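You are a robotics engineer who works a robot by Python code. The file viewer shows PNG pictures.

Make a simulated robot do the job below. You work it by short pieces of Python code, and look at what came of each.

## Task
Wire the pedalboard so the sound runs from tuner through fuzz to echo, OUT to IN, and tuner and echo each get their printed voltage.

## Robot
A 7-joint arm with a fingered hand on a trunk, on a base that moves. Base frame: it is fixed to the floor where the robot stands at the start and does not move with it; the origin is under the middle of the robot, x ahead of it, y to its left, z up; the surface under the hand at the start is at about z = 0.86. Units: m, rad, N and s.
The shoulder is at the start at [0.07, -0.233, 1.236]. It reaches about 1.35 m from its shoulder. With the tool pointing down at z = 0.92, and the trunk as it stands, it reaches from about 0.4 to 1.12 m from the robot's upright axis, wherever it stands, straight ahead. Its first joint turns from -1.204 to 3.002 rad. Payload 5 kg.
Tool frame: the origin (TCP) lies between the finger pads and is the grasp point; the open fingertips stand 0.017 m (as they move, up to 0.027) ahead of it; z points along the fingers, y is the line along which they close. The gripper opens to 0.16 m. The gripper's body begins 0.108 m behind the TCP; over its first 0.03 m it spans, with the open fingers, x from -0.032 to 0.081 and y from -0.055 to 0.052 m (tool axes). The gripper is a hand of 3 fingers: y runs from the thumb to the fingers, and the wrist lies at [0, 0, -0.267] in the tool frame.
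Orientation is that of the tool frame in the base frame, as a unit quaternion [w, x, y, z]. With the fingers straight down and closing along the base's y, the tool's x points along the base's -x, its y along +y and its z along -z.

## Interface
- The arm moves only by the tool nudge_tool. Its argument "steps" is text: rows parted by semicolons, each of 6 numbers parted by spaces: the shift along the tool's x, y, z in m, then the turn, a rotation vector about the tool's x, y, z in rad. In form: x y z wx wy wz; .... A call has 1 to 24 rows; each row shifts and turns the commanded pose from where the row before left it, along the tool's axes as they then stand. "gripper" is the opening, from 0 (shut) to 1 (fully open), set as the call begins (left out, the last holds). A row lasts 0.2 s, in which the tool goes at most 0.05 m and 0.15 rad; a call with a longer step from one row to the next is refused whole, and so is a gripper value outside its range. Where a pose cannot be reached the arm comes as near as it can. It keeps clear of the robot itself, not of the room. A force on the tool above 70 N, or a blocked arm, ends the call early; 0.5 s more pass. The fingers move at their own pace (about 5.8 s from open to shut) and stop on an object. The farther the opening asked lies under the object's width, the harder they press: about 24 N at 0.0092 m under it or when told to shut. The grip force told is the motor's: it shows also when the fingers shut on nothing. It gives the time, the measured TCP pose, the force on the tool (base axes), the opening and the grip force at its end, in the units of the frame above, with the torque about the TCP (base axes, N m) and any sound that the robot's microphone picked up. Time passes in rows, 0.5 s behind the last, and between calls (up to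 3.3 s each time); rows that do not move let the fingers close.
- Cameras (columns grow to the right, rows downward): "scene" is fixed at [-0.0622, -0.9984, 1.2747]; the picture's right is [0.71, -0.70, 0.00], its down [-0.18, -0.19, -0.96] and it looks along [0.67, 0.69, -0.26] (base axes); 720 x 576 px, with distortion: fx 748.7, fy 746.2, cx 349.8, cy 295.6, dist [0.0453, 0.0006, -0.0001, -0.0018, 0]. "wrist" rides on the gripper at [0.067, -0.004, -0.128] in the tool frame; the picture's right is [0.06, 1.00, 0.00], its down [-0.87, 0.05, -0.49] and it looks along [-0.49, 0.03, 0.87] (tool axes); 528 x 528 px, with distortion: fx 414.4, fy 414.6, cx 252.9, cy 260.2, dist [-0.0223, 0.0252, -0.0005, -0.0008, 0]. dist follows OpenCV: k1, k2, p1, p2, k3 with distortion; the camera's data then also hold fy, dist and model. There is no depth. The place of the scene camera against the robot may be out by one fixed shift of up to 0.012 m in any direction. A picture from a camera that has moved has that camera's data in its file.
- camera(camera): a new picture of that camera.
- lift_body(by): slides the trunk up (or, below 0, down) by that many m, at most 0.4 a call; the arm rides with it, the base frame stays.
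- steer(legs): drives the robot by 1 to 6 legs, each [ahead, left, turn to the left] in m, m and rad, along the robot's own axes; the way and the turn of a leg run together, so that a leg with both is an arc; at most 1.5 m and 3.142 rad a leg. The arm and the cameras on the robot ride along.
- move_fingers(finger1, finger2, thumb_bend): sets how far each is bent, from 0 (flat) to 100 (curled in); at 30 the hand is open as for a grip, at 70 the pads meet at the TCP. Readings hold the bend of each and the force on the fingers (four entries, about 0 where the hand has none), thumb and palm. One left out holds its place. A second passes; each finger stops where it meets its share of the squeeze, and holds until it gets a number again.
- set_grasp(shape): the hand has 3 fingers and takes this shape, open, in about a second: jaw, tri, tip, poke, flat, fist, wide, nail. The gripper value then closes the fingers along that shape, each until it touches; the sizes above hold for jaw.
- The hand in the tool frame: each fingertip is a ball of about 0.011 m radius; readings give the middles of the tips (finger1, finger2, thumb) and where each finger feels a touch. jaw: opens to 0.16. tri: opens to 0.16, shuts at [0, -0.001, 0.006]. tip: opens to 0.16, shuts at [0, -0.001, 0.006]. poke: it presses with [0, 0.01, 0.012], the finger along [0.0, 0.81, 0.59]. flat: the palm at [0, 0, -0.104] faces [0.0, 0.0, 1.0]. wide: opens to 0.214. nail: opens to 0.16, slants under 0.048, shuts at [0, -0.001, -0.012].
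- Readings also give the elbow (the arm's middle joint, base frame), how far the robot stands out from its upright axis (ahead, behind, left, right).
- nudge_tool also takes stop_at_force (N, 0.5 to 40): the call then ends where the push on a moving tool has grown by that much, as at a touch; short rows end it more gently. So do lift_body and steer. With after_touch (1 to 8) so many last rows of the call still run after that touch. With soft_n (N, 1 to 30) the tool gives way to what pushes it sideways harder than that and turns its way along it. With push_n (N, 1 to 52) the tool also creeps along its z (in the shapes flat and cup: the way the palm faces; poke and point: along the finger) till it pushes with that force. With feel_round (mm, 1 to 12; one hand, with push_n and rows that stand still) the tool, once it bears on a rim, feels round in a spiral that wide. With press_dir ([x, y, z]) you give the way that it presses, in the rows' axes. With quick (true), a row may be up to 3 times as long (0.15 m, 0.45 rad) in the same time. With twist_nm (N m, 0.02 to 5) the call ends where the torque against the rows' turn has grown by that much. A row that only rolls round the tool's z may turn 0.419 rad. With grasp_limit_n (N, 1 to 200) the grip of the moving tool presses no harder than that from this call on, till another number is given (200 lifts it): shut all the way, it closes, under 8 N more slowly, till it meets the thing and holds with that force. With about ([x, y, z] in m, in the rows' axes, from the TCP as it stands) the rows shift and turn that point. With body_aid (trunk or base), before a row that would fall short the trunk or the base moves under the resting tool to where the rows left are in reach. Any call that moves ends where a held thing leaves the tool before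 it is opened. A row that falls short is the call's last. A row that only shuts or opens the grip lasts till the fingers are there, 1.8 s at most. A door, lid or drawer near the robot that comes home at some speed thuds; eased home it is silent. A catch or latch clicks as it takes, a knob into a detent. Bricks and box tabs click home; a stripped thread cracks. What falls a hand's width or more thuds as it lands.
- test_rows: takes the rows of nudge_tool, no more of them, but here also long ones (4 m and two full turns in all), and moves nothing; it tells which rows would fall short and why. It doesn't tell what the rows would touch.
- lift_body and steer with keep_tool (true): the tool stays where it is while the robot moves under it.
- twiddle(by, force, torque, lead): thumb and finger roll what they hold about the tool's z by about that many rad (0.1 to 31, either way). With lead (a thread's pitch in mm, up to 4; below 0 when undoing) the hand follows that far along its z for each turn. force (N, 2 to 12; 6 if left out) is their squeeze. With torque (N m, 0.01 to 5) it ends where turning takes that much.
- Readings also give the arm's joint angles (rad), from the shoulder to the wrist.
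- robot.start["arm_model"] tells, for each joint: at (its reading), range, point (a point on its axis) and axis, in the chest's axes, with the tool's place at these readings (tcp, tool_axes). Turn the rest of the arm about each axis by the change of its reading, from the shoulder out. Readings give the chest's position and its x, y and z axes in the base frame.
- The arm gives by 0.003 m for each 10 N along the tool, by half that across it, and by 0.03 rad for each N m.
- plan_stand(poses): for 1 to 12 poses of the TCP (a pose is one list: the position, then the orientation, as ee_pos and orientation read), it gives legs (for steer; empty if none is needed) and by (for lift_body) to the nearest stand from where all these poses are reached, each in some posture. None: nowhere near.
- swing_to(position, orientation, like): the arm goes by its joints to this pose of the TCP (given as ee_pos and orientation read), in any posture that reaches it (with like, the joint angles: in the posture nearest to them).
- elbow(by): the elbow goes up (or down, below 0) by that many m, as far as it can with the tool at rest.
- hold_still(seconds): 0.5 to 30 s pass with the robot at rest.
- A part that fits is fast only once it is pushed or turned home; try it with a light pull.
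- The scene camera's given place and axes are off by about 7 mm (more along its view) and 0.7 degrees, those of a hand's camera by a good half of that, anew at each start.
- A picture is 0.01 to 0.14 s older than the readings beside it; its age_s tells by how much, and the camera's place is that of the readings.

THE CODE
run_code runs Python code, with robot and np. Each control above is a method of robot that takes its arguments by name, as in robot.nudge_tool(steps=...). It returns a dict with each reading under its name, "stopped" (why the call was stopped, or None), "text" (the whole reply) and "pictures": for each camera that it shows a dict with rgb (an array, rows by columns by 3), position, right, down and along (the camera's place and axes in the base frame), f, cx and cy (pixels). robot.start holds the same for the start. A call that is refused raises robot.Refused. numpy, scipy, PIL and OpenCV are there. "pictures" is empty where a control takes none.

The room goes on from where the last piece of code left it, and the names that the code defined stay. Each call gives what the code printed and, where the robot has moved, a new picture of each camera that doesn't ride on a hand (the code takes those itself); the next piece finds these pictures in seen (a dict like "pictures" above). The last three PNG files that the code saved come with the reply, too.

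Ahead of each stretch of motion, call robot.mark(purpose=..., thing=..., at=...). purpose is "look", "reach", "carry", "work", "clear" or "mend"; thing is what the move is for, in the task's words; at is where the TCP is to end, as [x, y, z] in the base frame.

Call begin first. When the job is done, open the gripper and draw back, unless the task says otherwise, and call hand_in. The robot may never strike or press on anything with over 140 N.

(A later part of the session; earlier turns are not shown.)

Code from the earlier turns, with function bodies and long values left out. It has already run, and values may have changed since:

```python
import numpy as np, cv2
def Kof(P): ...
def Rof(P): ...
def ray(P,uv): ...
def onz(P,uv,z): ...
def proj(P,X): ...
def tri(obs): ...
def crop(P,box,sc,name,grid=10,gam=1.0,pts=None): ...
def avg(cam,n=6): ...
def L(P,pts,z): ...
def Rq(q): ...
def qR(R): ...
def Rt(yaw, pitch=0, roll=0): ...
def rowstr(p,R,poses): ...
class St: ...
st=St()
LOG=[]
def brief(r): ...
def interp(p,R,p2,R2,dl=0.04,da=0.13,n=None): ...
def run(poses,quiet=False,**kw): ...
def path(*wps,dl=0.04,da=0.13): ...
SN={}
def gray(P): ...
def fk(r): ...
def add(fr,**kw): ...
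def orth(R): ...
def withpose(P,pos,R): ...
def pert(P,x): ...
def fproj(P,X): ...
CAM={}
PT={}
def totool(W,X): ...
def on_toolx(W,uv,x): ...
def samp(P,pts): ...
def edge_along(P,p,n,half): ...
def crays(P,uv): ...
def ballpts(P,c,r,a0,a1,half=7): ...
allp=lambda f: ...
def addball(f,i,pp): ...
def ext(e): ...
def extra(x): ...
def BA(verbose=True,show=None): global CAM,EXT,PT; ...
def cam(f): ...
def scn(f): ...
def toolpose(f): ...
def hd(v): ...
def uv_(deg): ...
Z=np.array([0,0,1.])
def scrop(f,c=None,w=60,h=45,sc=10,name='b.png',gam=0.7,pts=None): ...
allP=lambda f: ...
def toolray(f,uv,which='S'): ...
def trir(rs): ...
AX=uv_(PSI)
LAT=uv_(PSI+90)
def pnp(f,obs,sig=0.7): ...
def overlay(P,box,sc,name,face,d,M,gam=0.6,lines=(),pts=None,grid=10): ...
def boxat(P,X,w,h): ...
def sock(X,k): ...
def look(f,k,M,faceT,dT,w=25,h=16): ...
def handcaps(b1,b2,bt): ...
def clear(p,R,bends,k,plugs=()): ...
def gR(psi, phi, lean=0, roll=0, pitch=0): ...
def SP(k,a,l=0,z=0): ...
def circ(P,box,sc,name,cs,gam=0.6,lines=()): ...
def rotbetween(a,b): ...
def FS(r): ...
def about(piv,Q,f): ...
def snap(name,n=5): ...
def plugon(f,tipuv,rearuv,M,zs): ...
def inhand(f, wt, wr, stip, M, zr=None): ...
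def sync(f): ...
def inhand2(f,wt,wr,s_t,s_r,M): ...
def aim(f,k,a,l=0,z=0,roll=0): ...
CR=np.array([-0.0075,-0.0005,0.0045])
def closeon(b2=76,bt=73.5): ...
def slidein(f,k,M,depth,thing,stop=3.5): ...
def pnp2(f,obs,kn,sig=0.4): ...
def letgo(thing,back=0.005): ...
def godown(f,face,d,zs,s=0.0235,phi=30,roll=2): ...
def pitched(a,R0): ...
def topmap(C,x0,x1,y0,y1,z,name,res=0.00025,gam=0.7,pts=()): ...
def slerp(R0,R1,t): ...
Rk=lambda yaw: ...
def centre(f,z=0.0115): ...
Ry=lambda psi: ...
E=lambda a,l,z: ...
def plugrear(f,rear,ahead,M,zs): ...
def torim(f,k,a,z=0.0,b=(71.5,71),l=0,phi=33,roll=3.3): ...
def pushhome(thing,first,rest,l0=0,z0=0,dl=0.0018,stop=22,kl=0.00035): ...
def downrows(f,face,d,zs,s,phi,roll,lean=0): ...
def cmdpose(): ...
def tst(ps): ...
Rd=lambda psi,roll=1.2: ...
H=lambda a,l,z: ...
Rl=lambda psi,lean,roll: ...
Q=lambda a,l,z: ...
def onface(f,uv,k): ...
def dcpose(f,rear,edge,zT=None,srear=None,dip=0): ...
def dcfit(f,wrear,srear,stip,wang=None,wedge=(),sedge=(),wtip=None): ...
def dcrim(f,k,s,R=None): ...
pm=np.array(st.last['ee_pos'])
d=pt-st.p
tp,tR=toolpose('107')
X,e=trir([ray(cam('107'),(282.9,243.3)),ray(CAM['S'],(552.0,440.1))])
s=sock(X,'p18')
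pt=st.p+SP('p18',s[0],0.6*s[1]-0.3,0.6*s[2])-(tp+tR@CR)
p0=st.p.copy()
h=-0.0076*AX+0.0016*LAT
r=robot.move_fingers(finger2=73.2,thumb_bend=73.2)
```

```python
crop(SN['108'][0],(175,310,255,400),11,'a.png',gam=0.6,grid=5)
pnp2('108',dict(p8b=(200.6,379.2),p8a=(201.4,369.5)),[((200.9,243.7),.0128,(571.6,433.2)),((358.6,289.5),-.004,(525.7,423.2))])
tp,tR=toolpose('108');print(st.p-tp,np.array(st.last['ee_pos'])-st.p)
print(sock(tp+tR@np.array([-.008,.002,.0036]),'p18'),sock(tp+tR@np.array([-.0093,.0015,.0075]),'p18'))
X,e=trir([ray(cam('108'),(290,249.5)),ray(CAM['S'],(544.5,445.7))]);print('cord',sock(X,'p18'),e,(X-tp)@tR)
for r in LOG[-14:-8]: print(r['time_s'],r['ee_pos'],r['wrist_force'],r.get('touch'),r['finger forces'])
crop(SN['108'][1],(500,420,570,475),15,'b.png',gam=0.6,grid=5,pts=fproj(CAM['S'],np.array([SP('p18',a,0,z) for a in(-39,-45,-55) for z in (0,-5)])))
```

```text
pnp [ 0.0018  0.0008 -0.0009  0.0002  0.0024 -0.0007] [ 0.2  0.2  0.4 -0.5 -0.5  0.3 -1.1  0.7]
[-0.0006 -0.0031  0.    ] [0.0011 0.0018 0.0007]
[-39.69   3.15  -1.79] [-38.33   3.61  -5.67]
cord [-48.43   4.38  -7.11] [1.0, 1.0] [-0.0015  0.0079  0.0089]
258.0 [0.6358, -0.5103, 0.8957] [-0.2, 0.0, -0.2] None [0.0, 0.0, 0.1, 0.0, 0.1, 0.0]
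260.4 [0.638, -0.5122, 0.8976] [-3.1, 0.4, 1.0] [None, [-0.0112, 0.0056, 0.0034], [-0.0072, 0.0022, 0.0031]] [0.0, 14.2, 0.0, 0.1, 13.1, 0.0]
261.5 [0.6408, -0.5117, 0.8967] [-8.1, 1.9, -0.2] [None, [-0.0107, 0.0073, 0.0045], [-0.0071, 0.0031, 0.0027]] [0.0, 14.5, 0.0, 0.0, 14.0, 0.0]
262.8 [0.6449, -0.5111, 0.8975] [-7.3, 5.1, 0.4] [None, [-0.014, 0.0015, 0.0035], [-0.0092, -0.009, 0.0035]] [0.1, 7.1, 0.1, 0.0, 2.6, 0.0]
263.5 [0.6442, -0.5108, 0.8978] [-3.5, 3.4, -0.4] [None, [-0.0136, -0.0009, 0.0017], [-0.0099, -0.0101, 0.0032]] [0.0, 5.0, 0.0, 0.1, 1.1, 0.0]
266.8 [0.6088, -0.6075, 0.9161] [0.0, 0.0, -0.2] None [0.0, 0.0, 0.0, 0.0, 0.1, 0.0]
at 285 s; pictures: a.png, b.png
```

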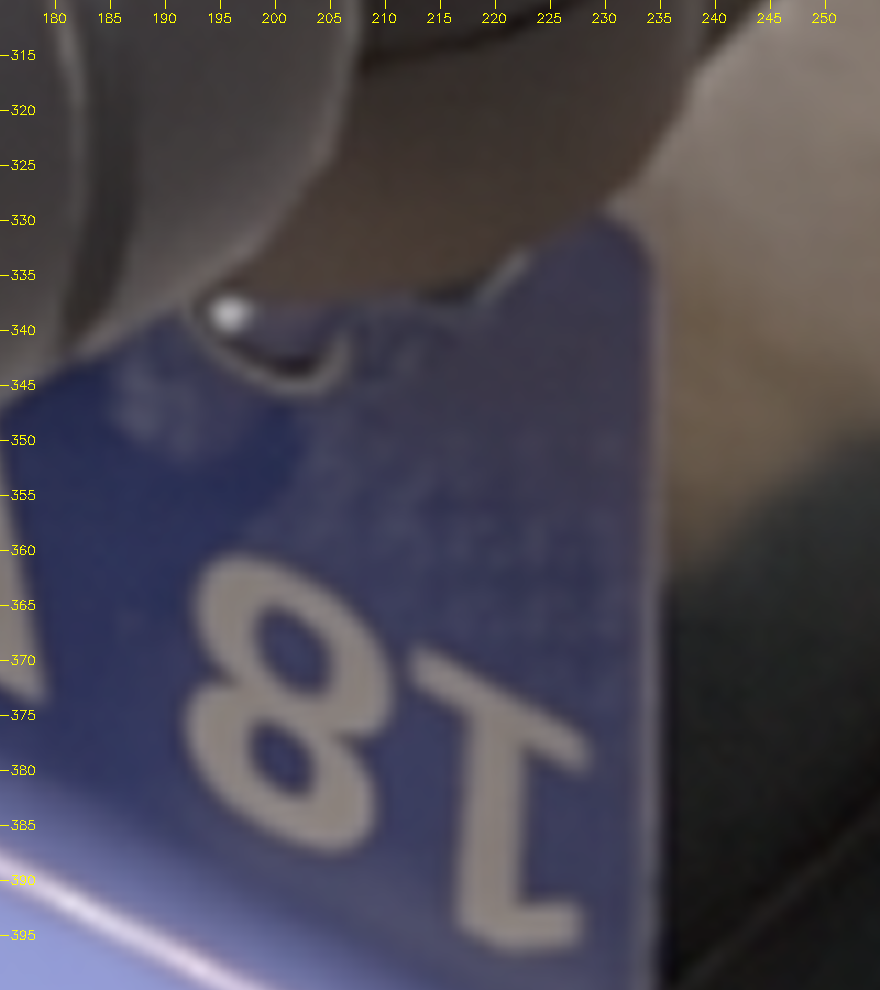

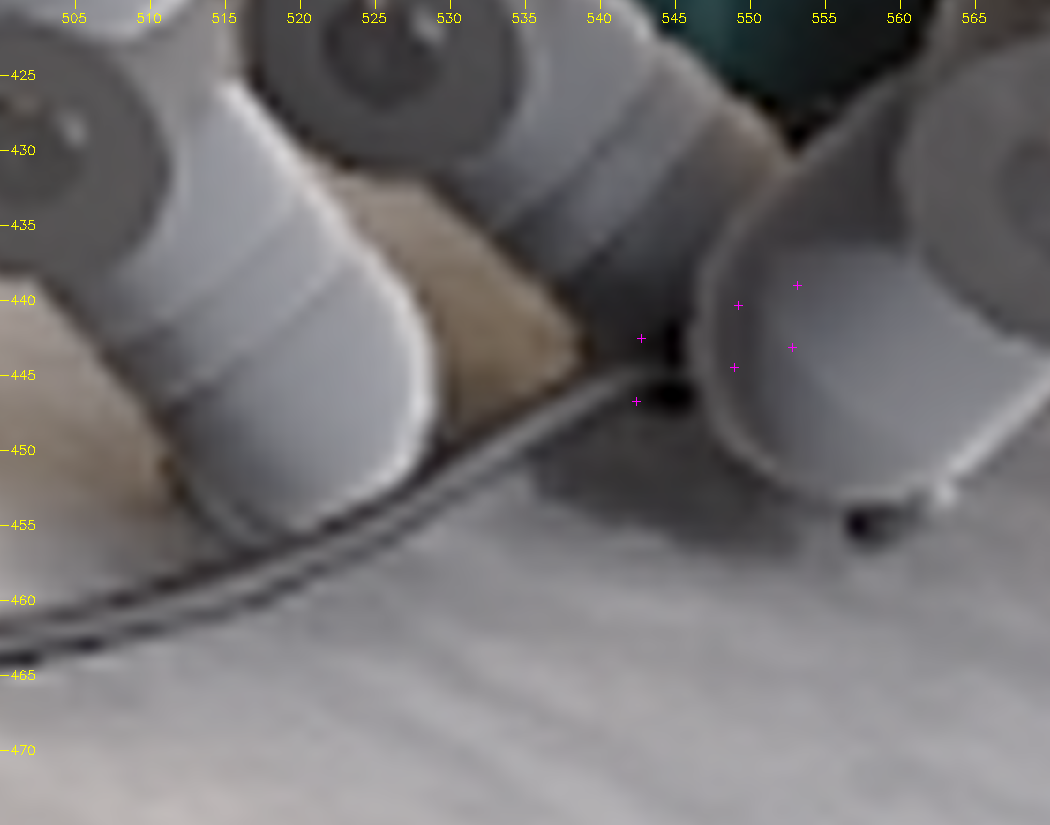

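```python
robot.mark(purpose='work',thing='short power lead',at=(st.p+0.012*AX+0.0048*Z).tolist())
p0=st.p.copy();off=-0.0026*LAT+0.0047*Z
r=run(path((p0+off+0.001*AX,None,0.002),(p0+off+0.003*AX,None,0.0014)),stop_at_force=14);FS(r)
snap('109');SN['109']=(SN['109'][0],avg('scene',6))
crop(SN['109'][0],(180,200,400,420),5,'a.png',gam=0.5,grid=10);scrop('109',w=40,h=30,sc=14,gam=0.55)
```

```text
t 286.2 p [0.6168, -0.6118, 0.9014] ypr [23.75  1.2   1.27] F [-3.9, 4.0, 1.9] T [0.05, -0.01, 0.06] gap 0.0409 gf 3.3 stop None
   tips [[0.0152, 0.0334, 0.0052], [-0.0149, -0.001, -0.0002], [-0.0002, -0.0214, 0.0068]] ff [0.0, 5.2, 0.0, 0.0, 0.8, 0.0] q [1.648, 1.306, -2.065, 1.778, -1.133, -0.049, 0.042]
    touch : [None, [-0.0122, -0.0044, 0.0109], [-0.0091, -0.0141, 0.0094]]
    joints allow a turn about the tool's z of : [2.967, -2.967]
   F along,lat,z [-4.6  3.1  1.9]
at 286 s; pictures: scene, a.png, b.png
```

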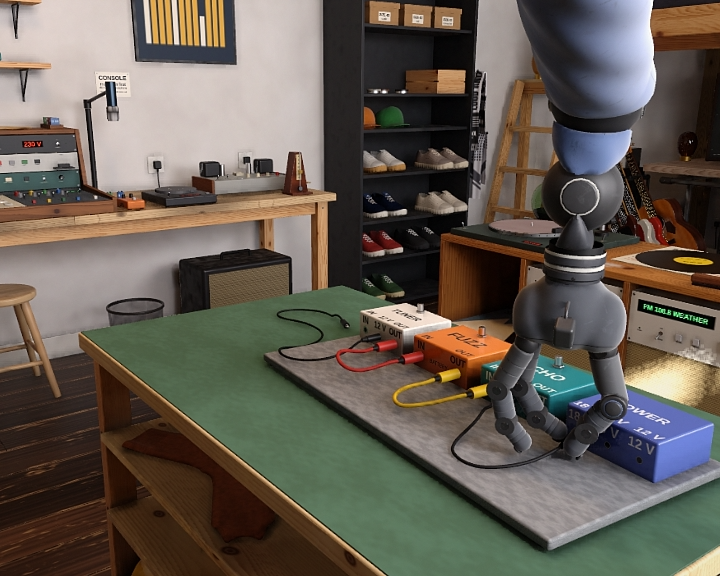

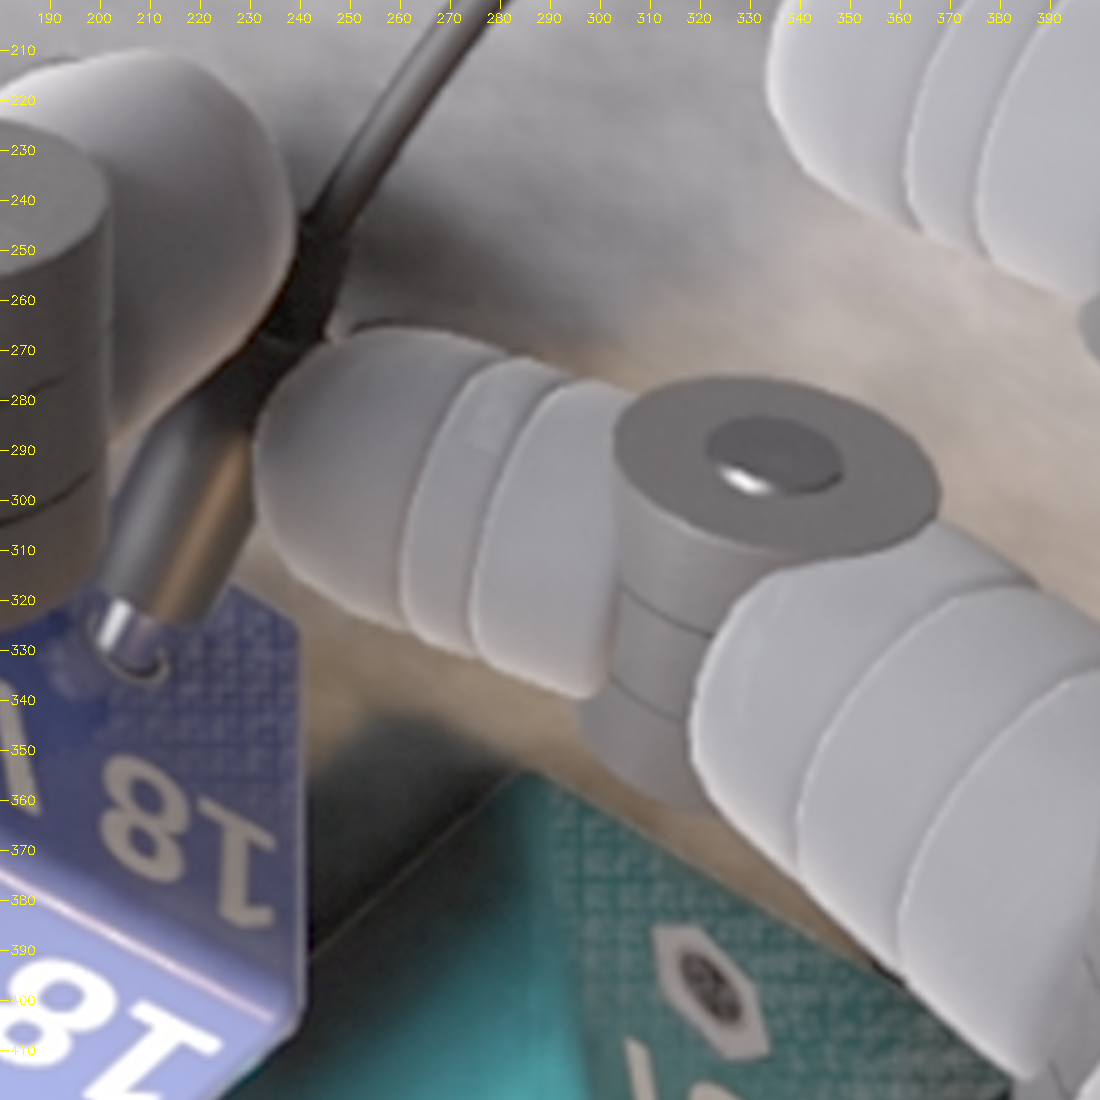

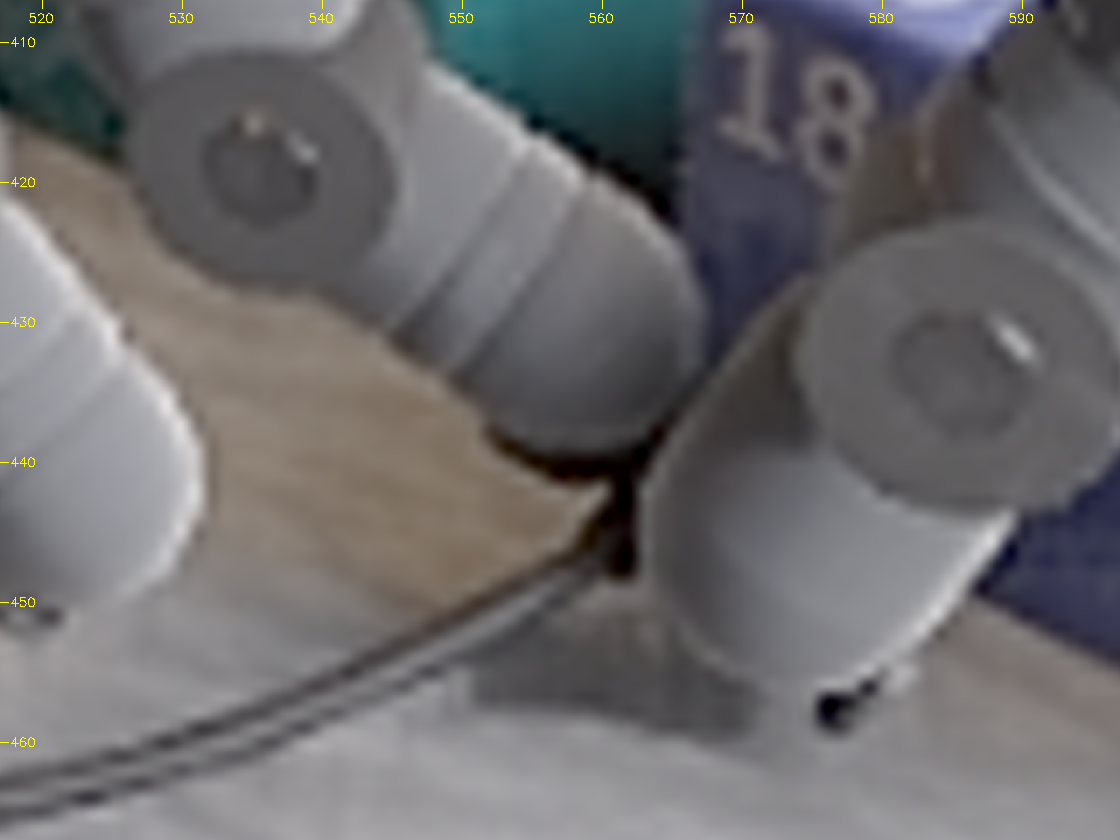

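```python
print(st.last['text'])
idx=[i for i,r in enumerate(LOG) if r.get('heard')]
for i in idx:
    for r in LOG[max(0,i-4):i+2]: print(r['time_s'],r['ee_pos'],r['bend'],r['wrist_force'],r.get('heard'),r['fingertips'][1:],r['finger forces'][1],r['finger forces'][4],(r.get('touch') or [0,0,0])[1:])
    print()
```

```text
time_s: 286.2
ee_pos: [0.6168, -0.6118, 0.9014]
orientation: [0.008, -0.206, 0.979, 0.013]
wrist_force: [-3.9, 4.0, 1.9]
torque: [0.05, -0.01, 0.06]
finger_gap: 0.0409
gripper_force: 3.3
shape: fingers
bend: [59.0, 75.0, 67.0]
finger forces: [0.0, 5.2, 0.0, 0.0, 0.8, 0.0]
fingertips: [[0.0152, 0.0334, 0.0052], [-0.0149, -0.001, -0.0002], [-0.0002, -0.0214, 0.0068]]
touch: [-, [-0.0122, -0.0044, 0.0109], [-0.0091, -0.0141, 0.0094]]
joint angles: [1.648, 1.306, -2.065, 1.778, -1.133, -0.049, 0.042]
elbow: [0.2513, -0.764, 1.4417]
joints allow a turn about the tool's z of: [2.967, -2.967]
trunk travel left (down, up): [-0.835, 0.105]
robot x, y, heading: [-0.0003, 0.0019, -0.0]
stands out: [0.677, 0.28, 0.28, 0.861]
chest position: [0.0035, -0.0072, 1.4455]
chest axes: [[1.0, 0.0001, -0.0027], [0.0, 1.0, 0.0056], [0.0027, -0.0056, 1.0]]
29.2 [0.7104, -0.2325, 0.9062] [62.0, 71.0, 74.0] [-6.0, 1.6, 0.7] None [[-0.0142, 0.0094, 0.0038], [-0.0001, -0.0041, 0.0011]] 10.0 10.6 [[-0.0102, 0.0047, 0.0127], [-0.0052, -0.0022, 0.0122]]
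30.8 [0.7139, -0.2301, 0.9066] [62.0, 71.0, 74.0] [-6.4, 0.5, 0.0] None [[-0.0142, 0.0094, 0.0038], [0.0003, -0.0048, 0.0009]] 10.3 12.0 [[-0.0105, 0.0045, 0.0132], [-0.0061, -0.002, 0.0121]]
33.7 [0.7164, -0.235, 0.9066] [62.0, 69.0, 75.0] [-10.8, -2.0, 1.5] None [[-0.0148, 0.0138, 0.0056], [-0.0004, -0.0008, 0.0001]] 17.7 19.5 [[-0.0112, 0.0091, 0.0105], [-0.0064, 0.0002, 0.0126]]
35.2 [0.7177, -0.2374, 0.9073] [61.0, 68.0, 75.0] [-8.4, 2.4, 2.3] None [[-0.0146, 0.0152, 0.005], [0.0007, 0.0024, -0.0006]] 17.6 19.7 [[-0.0116, 0.0096, 0.0105], [-0.0074, 0.0011, 0.013]]
36.5 [0.7196, -0.2357, 0.9092] [62.0, 71.0, 78.0] [-0.7, 5.1, 1.1] snap [[-0.0149, 0.0096, 0.0039], [-0.0002, 0.0032, -0.0042]] 11.0 0.1 [[-0.0099, 0.0073, 0.0089], None]
39.2 [0.7026, -0.2113, 0.9406] [62.0, 63.0, 76.0] [0.2, 0.5, -0.8] None [[-0.0146, 0.0246, 0.0059], [-0.0004, 0.0008, -0.0019]] 0.0 0.0 [0, 0]

75.4 [0.6926, -0.2696, 0.9079] [62.0, 71.0, 70.0] [0.4, -2.0, 0.3] None [[-0.0156, 0.0096, 0.0044], [0.0002, -0.0072, 0.0004]] 10.6 12.6 [[-0.0098, 0.0073, 0.0159], [-0.0064, -0.0076, 0.0144]]
78.0 [0.6703, -0.2637, 0.8997] [62.0, 65.0, 65.0] [0.9, 0.7, 0.3] None [[-0.0146, 0.0195, 0.0061], [-0.0003, -0.0223, 0.0042]] 0.1 0.0 [0, 0]
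81.4 [0.6743, -0.2657, 0.8988] [62.0, 70.0, 71.0] [-14.9, 2.1, 2.6] None [[-0.015, 0.0123, 0.0048], [0.0003, -0.0089, 0.0038]] 6.9 6.6 [[-0.0169, 0.0039, 0.005], [-0.0086, -0.0068, 0.005]]
83.1 [0.685, -0.2679, 0.9003] [61.0, 67.0, 72.0] [-12.1, -0.1, 1.1] None [[-0.0147, 0.0146, 0.0087], [0.0002, -0.0084, 0.0023]] 9.0 10.5 [[-0.0165, 0.0073, 0.0083], [-0.0081, -0.0041, 0.0043]]
84.3 [0.6921, -0.2688, 0.9002] [62.0, 68.0, 69.0] [-3.8, 5.3, 1.4] snap [[-0.0147, 0.0131, 0.0089], [-0.0006, -0.0156, 0.0058]] 7.3 3.6 [[-0.0111, 0.0059, 0.0069], [-0.0051, -0.0069, 0.0058]]
85.1 [0.6908, -0.2679, 0.9008] [62.0, 68.0, 69.0] [2.2, 3.3, 0.1] None [[-0.0149, 0.0122, 0.0084], [0.0005, -0.016, 0.0063]] 7.7 4.7 [[-0.0103, 0.0052, 0.0065], [-0.0046, -0.0063, 0.0057]]

96.0 [0.6484, -0.3233, 0.9066] [62.0, 70.0, 70.0] [0.2, 0.9, -0.1] None [[-0.0146, 0.0116, 0.0041], [-0.0002, -0.0116, 0.006]] 11.0 11.1 [[-0.0086, 0.0076, 0.0151], [-0.0045, -0.0042, 0.0112]]
99.7 [0.6713, -0.3297, 0.9101] [62.0, 70.0, 70.0] [1.8, 0.4, -1.4] None [[-0.0146, 0.0116, 0.0041], [-0.0002, -0.0116, 0.006]] 12.4 12.2 [[-0.0093, 0.008, 0.015], [-0.0044, -0.0044, 0.0113]]
102.0 [0.6554, -0.3254, 0.8998] [62.0, 65.0, 66.0] [0.4, -0.2, 0.3] None [[-0.0153, 0.0201, 0.0061], [0.0001, -0.0221, 0.0057]] 0.1 0.1 [0, 0]
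106.0 [0.6681, -0.3286, 0.9006] [62.0, 69.0, 71.0] [-17.0, 6.4, 4.9] None [[-0.0151, 0.0118, 0.0075], [-0.0002, -0.0099, 0.004]] 11.1 8.2 [[-0.0159, 0.004, 0.0059], [-0.0098, -0.0072, 0.0053]]
107.1 [0.672, -0.3288, 0.9013] [62.0, 70.0, 70.0] [-10.3, 3.9, 0.6] snap [[-0.0154, 0.0101, 0.006], [0.0001, -0.0126, 0.0041]] 8.0 5.8 [[-0.0159, 0.002, 0.0056], [-0.0091, -0.0093, 0.0063]]
107.9 [0.6715, -0.3279, 0.9007] [62.0, 70.0, 70.0] [1.0, 0.9, -0.5] None [[-0.0154, 0.0101, 0.006], [0.0004, -0.011, 0.0038]] 2.5 2.1 [[-0.0178, 0.002, 0.0054], [-0.0088, -0.0052, 0.006]]

165.0 [0.636, -0.4032, 0.9059] [62.0, 71.0, 70.0] [-0.9, -0.2, 0.0] None [[-0.0156, 0.0107, 0.004], [0.0003, -0.0102, 0.0036]] 10.7 9.0 [[-0.0103, 0.0075, 0.0127], [-0.0042, -0.0042, 0.0089]]
168.4 [0.6569, -0.4084, 0.9093] [62.0, 70.0, 70.0] [1.4, -0.1, -0.2] None [[-0.0156, 0.0107, 0.004], [0.0003, -0.0102, 0.0036]] 9.6 9.5 [[-0.0099, 0.0069, 0.014], [-0.0035, -0.0026, 0.0089]]
170.6 [0.6389, -0.4026, 0.8994] [62.0, 65.0, 66.0] [0.2, -0.2, 0.5] None [[-0.0151, 0.0212, 0.0055], [-0.0008, -0.0197, 0.0049]] 0.0 0.1 [0, 0]
175.6 [0.6554, -0.4082, 0.9012] [61.0, 68.0, 71.0] [-15.1, -0.7, 2.9] None [[-0.0148, 0.0137, 0.0068], [0.0002, -0.0095, 0.0045]] 10.8 12.3 [[-0.0152, 0.0063, 0.0068], [-0.0076, -0.0049, 0.0056]]
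176.7 [0.6589, -0.4097, 0.9011] [61.0, 68.0, 71.0] [-14.8, 0.9, 3.6] snap [[-0.0148, 0.0137, 0.0068], [0.0002, -0.0095, 0.0045]] 11.7 12.3 [[-0.0144, 0.0056, 0.0078], [-0.0084, -0.0045, 0.0069]]
177.6 [0.6572, -0.4085, 0.9004] [62.0, 69.0, 71.0] [-1.8, 1.7, 0.5] None [[-0.0152, 0.0116, 0.0054], [0.0002, -0.0095, 0.0045]] 7.1 6.4 [[-0.0165, 0.0047, 0.0068], [-0.0092, -0.0072, 0.0052]]

193.8 [0.6237, -0.4648, 0.8995] [62.0, 66.0, 65.0] [1.2, -0.2, 0.9] None [[-0.0156, 0.0189, 0.0059], [0.0005, -0.0195, 0.0057]] 0.0 0.0 [0, 0]
197.7 [0.6296, -0.4663, 0.9002] [62.0, 70.0, 69.0] [-7.2, 2.5, 2.0] None [[-0.0157, 0.0109, 0.0054], [0.0001, -0.0111, 0.0032]] 5.9 5.1 [[-0.0178, 0.003, 0.007], [-0.0084, -0.008, 0.0043]]
199.0 [0.633, -0.468, 0.9004] [62.0, 70.0, 70.0] [-13.1, 2.1, 2.7] None [[-0.0157, 0.0109, 0.0054], [0.0003, -0.01, 0.0036]] 8.7 9.4 [[-0.0156, 0.0034, 0.0074], [-0.0093, -0.0076, 0.0056]]
200.5 [0.6391, -0.4707, 0.903] [61.0, 69.0, 70.0] [-19.3, 4.0, 6.5] None [[-0.0144, 0.0121, 0.0078], [-0.0005, -0.009, 0.0043]] 9.4 12.0 [[-0.0161, 0.0041, 0.009], [-0.0087, -0.0072, 0.0077]]
201.7 [0.6465, -0.4703, 0.9032] [62.0, 70.0, 70.0] [-16.0, 3.3, 4.2] snap [[-0.0144, 0.0116, 0.0071], [-0.0005, -0.0106, 0.0053]] 8.6 10.5 [[-0.0162, 0.0025, 0.0079], [-0.0096, -0.0069, 0.0073]]
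202.6 [0.6422, -0.4705, 0.9024] [62.0, 70.0, 71.0] [-1.3, -0.9, 0.2] None [[-0.015, 0.0111, 0.0046], [-0.0006, -0.0102, 0.0041]] 2.1 2.4 [[-0.0165, 0.0025, 0.0069], [-0.0096, -0.0068, 0.0069]]

257.2 [0.6367, -0.5105, 0.8994] [59.0, 69.0, 68.0] [0.3, -0.3, 0.1] None [[-0.0146, 0.0133, 0.0064], [-0.0005, -0.0135, 0.0053]] 0.0 0.0 [0, 0]
258.0 [0.6358, -0.5103, 0.8957] [59.0, 69.0, 68.0] [-0.2, 0.0, -0.2] None [[-0.0146, 0.0133, 0.0064], [-0.0005, -0.0135, 0.0053]] 0.0 0.1 [0, 0]
260.4 [0.638, -0.5122, 0.8976] [59.0, 70.0, 72.0] [-3.1, 0.4, 1.0] None [[-0.0142, 0.0114, 0.0045], [0.0, -0.0042, 0.0021]] 14.2 13.1 [[-0.0112, 0.0056, 0.0034], [-0.0072, 0.0022, 0.0031]]
261.5 [0.6408, -0.5117, 0.8967] [59.0, 69.0, 72.0] [-8.1, 1.9, -0.2] None [[-0.0143, 0.0129, 0.0043], [0.0008, -0.003, 0.0021]] 14.5 14.0 [[-0.0107, 0.0073, 0.0045], [-0.0071, 0.0031, 0.0027]]
262.8 [0.6449, -0.5111, 0.8975] [59.0, 71.0, 67.0] [-7.3, 5.1, 0.4] snap [[-0.0155, 0.0082, 0.0035], [0.0003, -0.0136, 0.003]] 7.1 2.6 [[-0.014, 0.0015, 0.0035], [-0.0092, -0.009, 0.0035]]
263.5 [0.6442, -0.5108, 0.8978] [59.0, 72.0, 68.0] [-3.5, 3.4, -0.4] None [[-0.0153, 0.0076, 0.003], [0.0002, -0.0152, 0.0047]] 5.0 1.1 [[-0.0136, -0.0009, 0.0017], [-0.0099, -0.0101, 0.0032]]
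at 286 s; pictures: none, as the robot has not moved
```

```python
robot.mark(purpose='mend',thing='short power lead',at=st.p.tolist())
r=robot.move_fingers(finger1=56,finger2=68.3,thumb_bend=67.5);st.last=r;brief(r);FS(r)
snap('110');SN['110']=(SN['110'][0],avg('scene',6))
crop(SN['110'][0],(140,200,400,420),4,'a.png',gam=0.5,grid=10);scrop('110',w=40,h=30,sc=14,gam=0.55)
```

```text
t 287.1 p [0.6177, -0.6132, 0.8999] ypr [23.53  1.2   1.27] F [-0.2, 0.4, -0.1] T [0.0, -0.03, 0.03] gap 0.0435 gf 0.1 stop None
   tips [[0.0149, 0.0395, 0.0064], [-0.0153, 0.0171, 0.0079], [-0.0002, -0.0176, 0.0035]] ff [0.0, 0.0, 0.0, 0.0, 0.0, 0.0] q [1.648, 1.306, -2.065, 1.778, -1.133, -0.051, 0.042]
    mean force : [-0.65, 1.01, 0.73]
   F along,lat,z [-0.8  0.9  0.7]
frames used 3
at 287 s; pictures: scene, a.png, b.png
```

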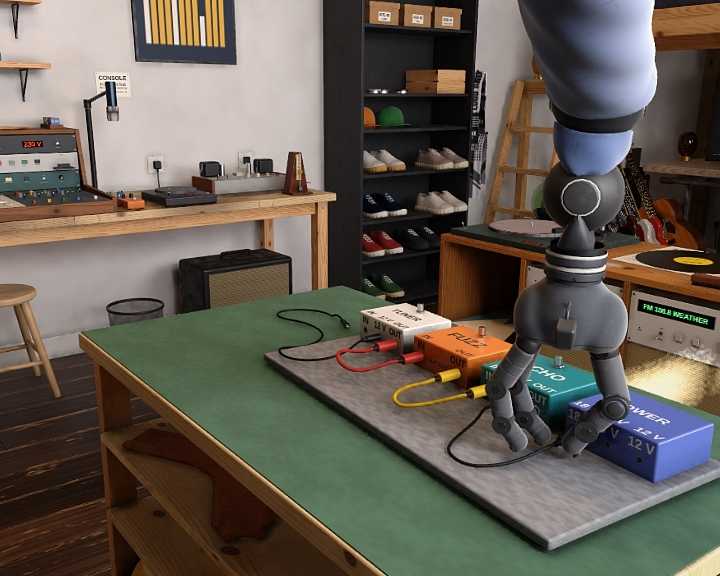

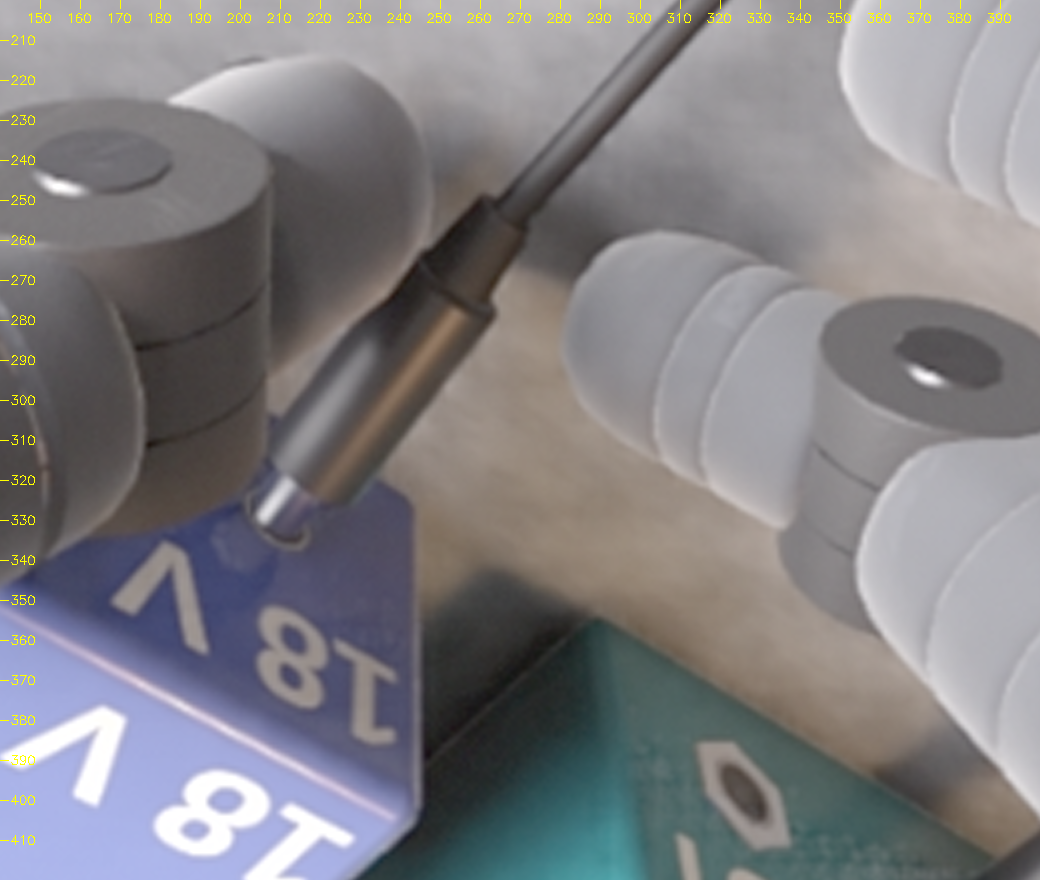

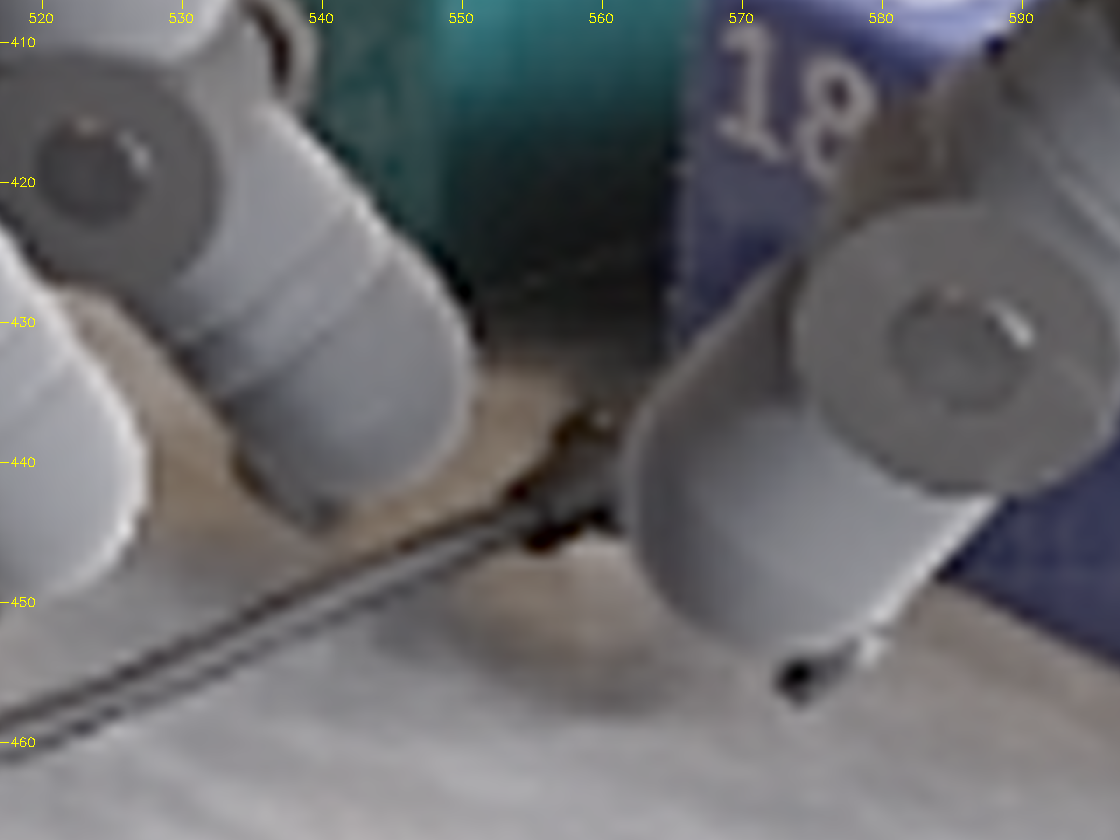

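```python
crop(SN['110'][0],(180,300,260,390),11,'a.png',gam=0.6,grid=5)
pnp2('110',dict(p8b=(212.5,368.9),p8a=(213.1,359.6)),[((165.6,240.3),.0128,(585.5,432.1)),((377.2,289.3),-.004,(523.6,419.2))])
tp,tR=toolpose('110');print(st.p-tp,np.array(st.last['ee_pos'])-st.p,fproj(cam('110'),PT['p18']))
X,e=trir([ray(cam('110'),(266.5,253.3)),ray(CAM['S'],(554.3,444))]);s=sock(X,'p18');print('rear',s,e,(X-tp)@tR)
X,e=trir([ray(cam('110'),(253.7,270.8)),ray(CAM['S'],(559.6,440.8))]);print('rim',sock(X,'p18'),e,(X-tp)@tR)
print(sock(tp+tR@np.array([-.0078,.0005,.0036]),'p18'))
print(sock(tp+tR@np.array([-.015,.009,.0045]),'p18'),sock(tp+tR@np.array([0,-.008,.0035]),'p18'))
```

```text
pnp [ 0.0018 -0.0004 -0.0008  0.0009  0.0019  0.0001] [ 0.2  0.   0.1 -0.3  0.2  0.2 -0.9  0.7]
[-0.     -0.0028 -0.0002] [ 0.0007  0.0011 -0.0004] [[208.9488 329.6014]]
rear [-38.92  -2.22  -5.1 ] [0.1, 0.1] [-0.005   0.0009  0.0117]
rim [-30.68  -1.92  -3.52] [0.1, 0.1] [-0.012  -0.0036  0.0101]
[-36.48  -1.16   3.03]
[-35.49   9.96   2.45] [-37.95 -12.6    2.79]
at 287 s; pictures: a.png
```

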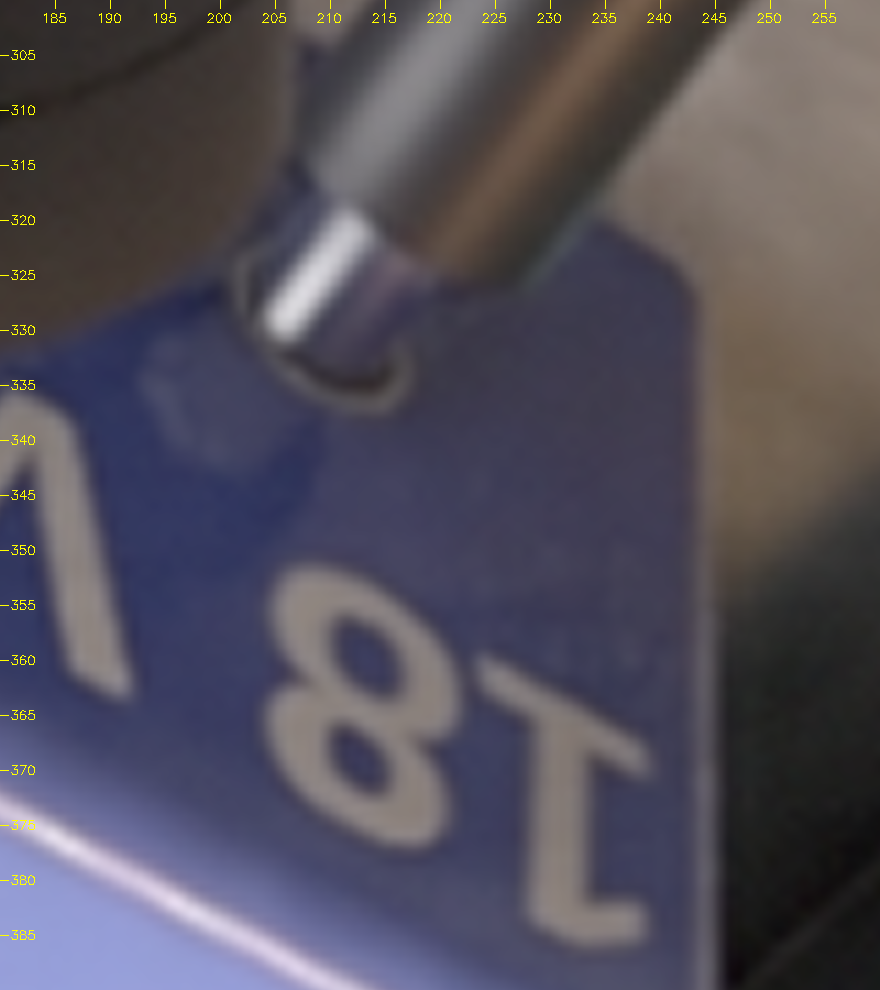

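```python
p0=st.p.copy();h=-0.0028*AX-0.0006*LAT
robot.mark(purpose='mend',thing='short power lead',at=(p0+h-0.0066*Z).tolist())
r=run(path((p0+h-0.002*Z,None,0.004),(p0+h-0.0066*Z,None,0.0016)),stop_at_force=3)
snap('111');SN['111']=(SN['111'][0],avg('scene',6))
crop(SN['111'][0],(140,200,400,420),4,'a.png',gam=0.5,grid=10);scrop('111',w=40,h=30,sc=14,gam=0.55)
```

```text
t 288.8 p [0.616, -0.6127, 0.8954] ypr [23.53  1.18  1.16] F [1.0, -0.7, 1.4] T [-0.04, 0.01, 0.01] gap 0.0438 gf 1.1 stop stopped in row 4: the force on the tool changed by as much as was asked; the commanded pose now lies on the row's line, as far along as the tool got
   tips [[0.0149, 0.0395, 0.0064], [-0.0151, 0.015, 0.0064], [-0.0003, -0.0179, 0.0047]] ff [0.0, 0.0, 0.0, 0.1, 1.8, 0.0] q [1.637, 1.306, -2.063, 1.778, -1.124, -0.058, 0.042]
    touch : [None, None, [0.0071, -0.0203, 0.0193]]
    joints allow a turn about the tool's z of : [2.967, -2.967]
    stopped in row 4 : the force on the tool changed by as much as was asked; the commanded pose now lies on the row's line, as far along as the tool got
frames used 3
at 289 s; pictures: scene, a.png, b.png
```

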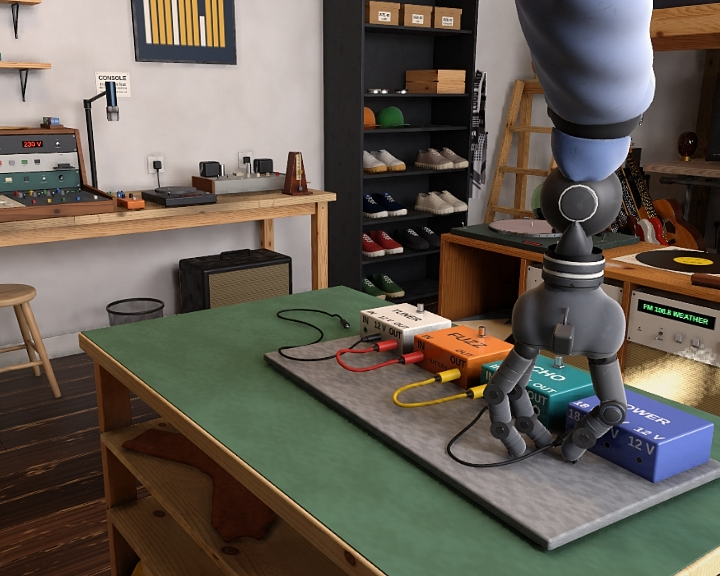

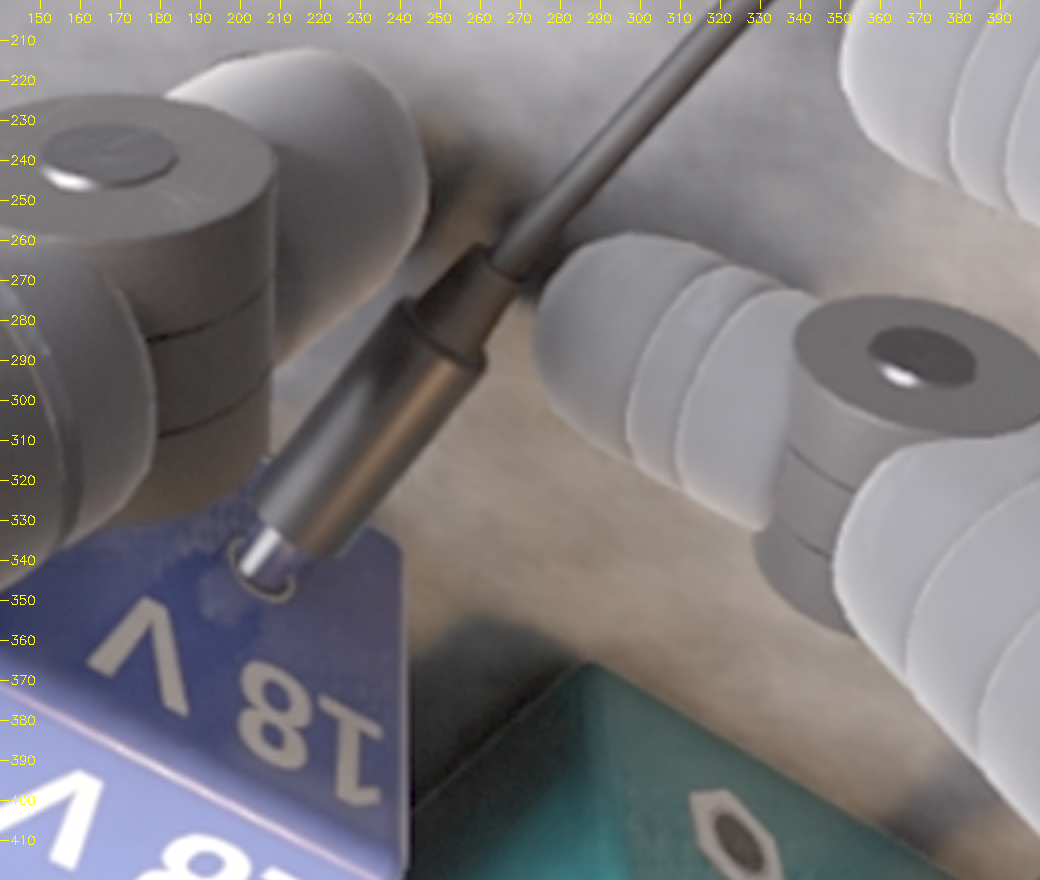

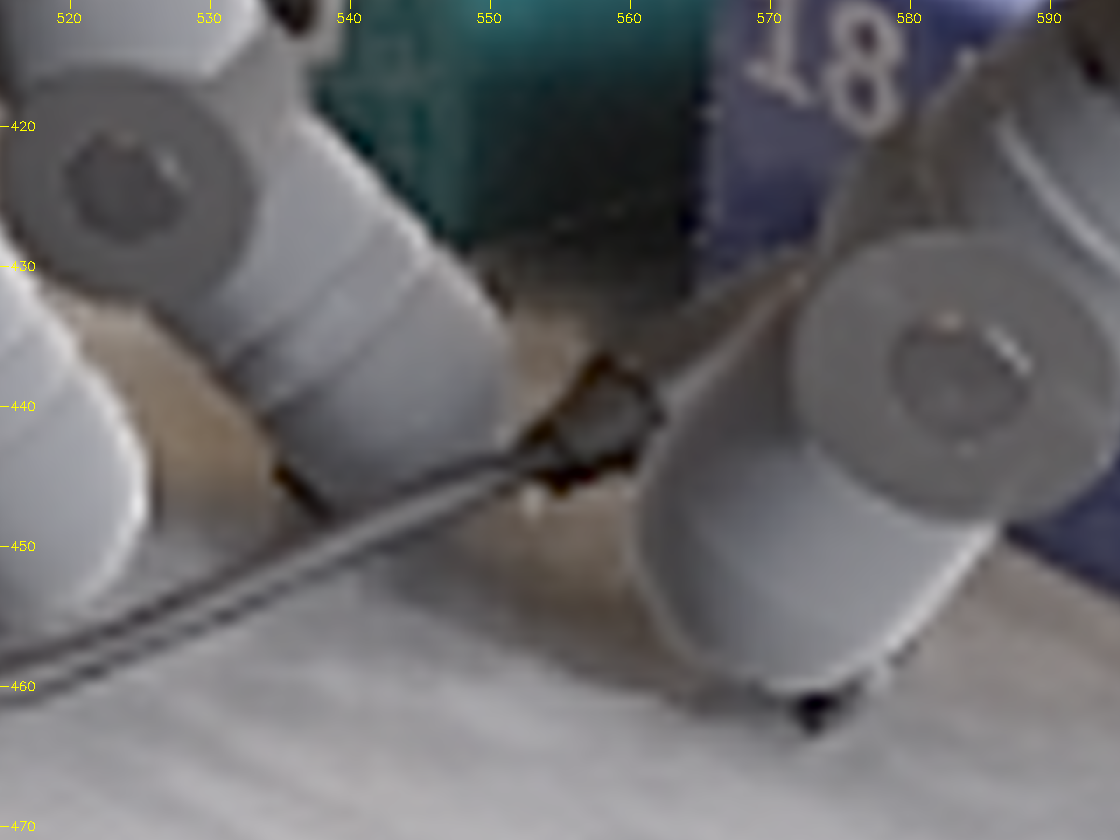

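```python
pnp2('111',dict(p8b=(208.4,384.9),p8a=(209,374.8)),[((167.3,238.6),.0128,(583.5,438.1)),((370.5,289),-.004,(523.9,424.5))])
tp,tR=toolpose('111');print(st.p-tp,fproj(cam('111'),PT['p18']))
X,e=trir([ray(cam('111'),(265.2,265.8)),ray(CAM['S'],(553.5,443.8))]);s=sock(X,'p18');print('rear',s,e,(X-tp)@tR)
print(sock(tp+tR@np.array([-.0078,.0005,.0036]),'p18'))
r=robot.move_fingers(finger2=71.4,thumb_bend=71.4);st.last=r;brief(r);FS(r);print(r['bend'])
snap('112');SN['112']=(SN['112'][0],avg('scene',6))
crop(SN['112'][0],(140,200,400,420),4,'a.png',gam=0.5,grid=10);scrop('112',w=40,h=30,sc=14,gam=0.55)
```

```text
pnp [ 0.0016 -0.0007 -0.0015  0.0016  0.0019 -0.0001] [ 0.1 -0.3  0.3 -0.2 -0.2  0.8 -0.9  0.9]
[ 0.0018 -0.0011  0.    ] [[205.1565 343.1901]]
rear [-39.66  -1.92  -4.82] [0.2, 0.2] [-0.0074  0.0005  0.0064]
[-39.32  -1.81  -2.04]
t 290.1 p [0.6131, -0.6114, 0.8941] ypr [23.53  1.2   1.27] F [-4.3, 1.0, 0.1] T [0.02, 0.03, 0.04] gap 0.041 gf 3.5 stop None
   tips [[0.0149, 0.0395, 0.0064], [-0.015, 0.0045, 0.0036], [-0.0005, -0.0146, 0.0038]] ff [0.0, 5.1, 0.1, 0.0, 2.9, 0.1] q [1.635, 1.306, -2.065, 1.78, -1.124, -0.056, 0.04]
    mean force : [-1.04, 0.55, 0.12]
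    touch : [None, [-0.0152, -0.0025, 0.0049], [-0.0062, -0.0066, 0.0057]]
   F along,lat,z [-1.1  0.3  0.1]
[56.0, 72.0, 67.0]
frames used 3
at 290 s; pictures: scene, a.png, b.png
```

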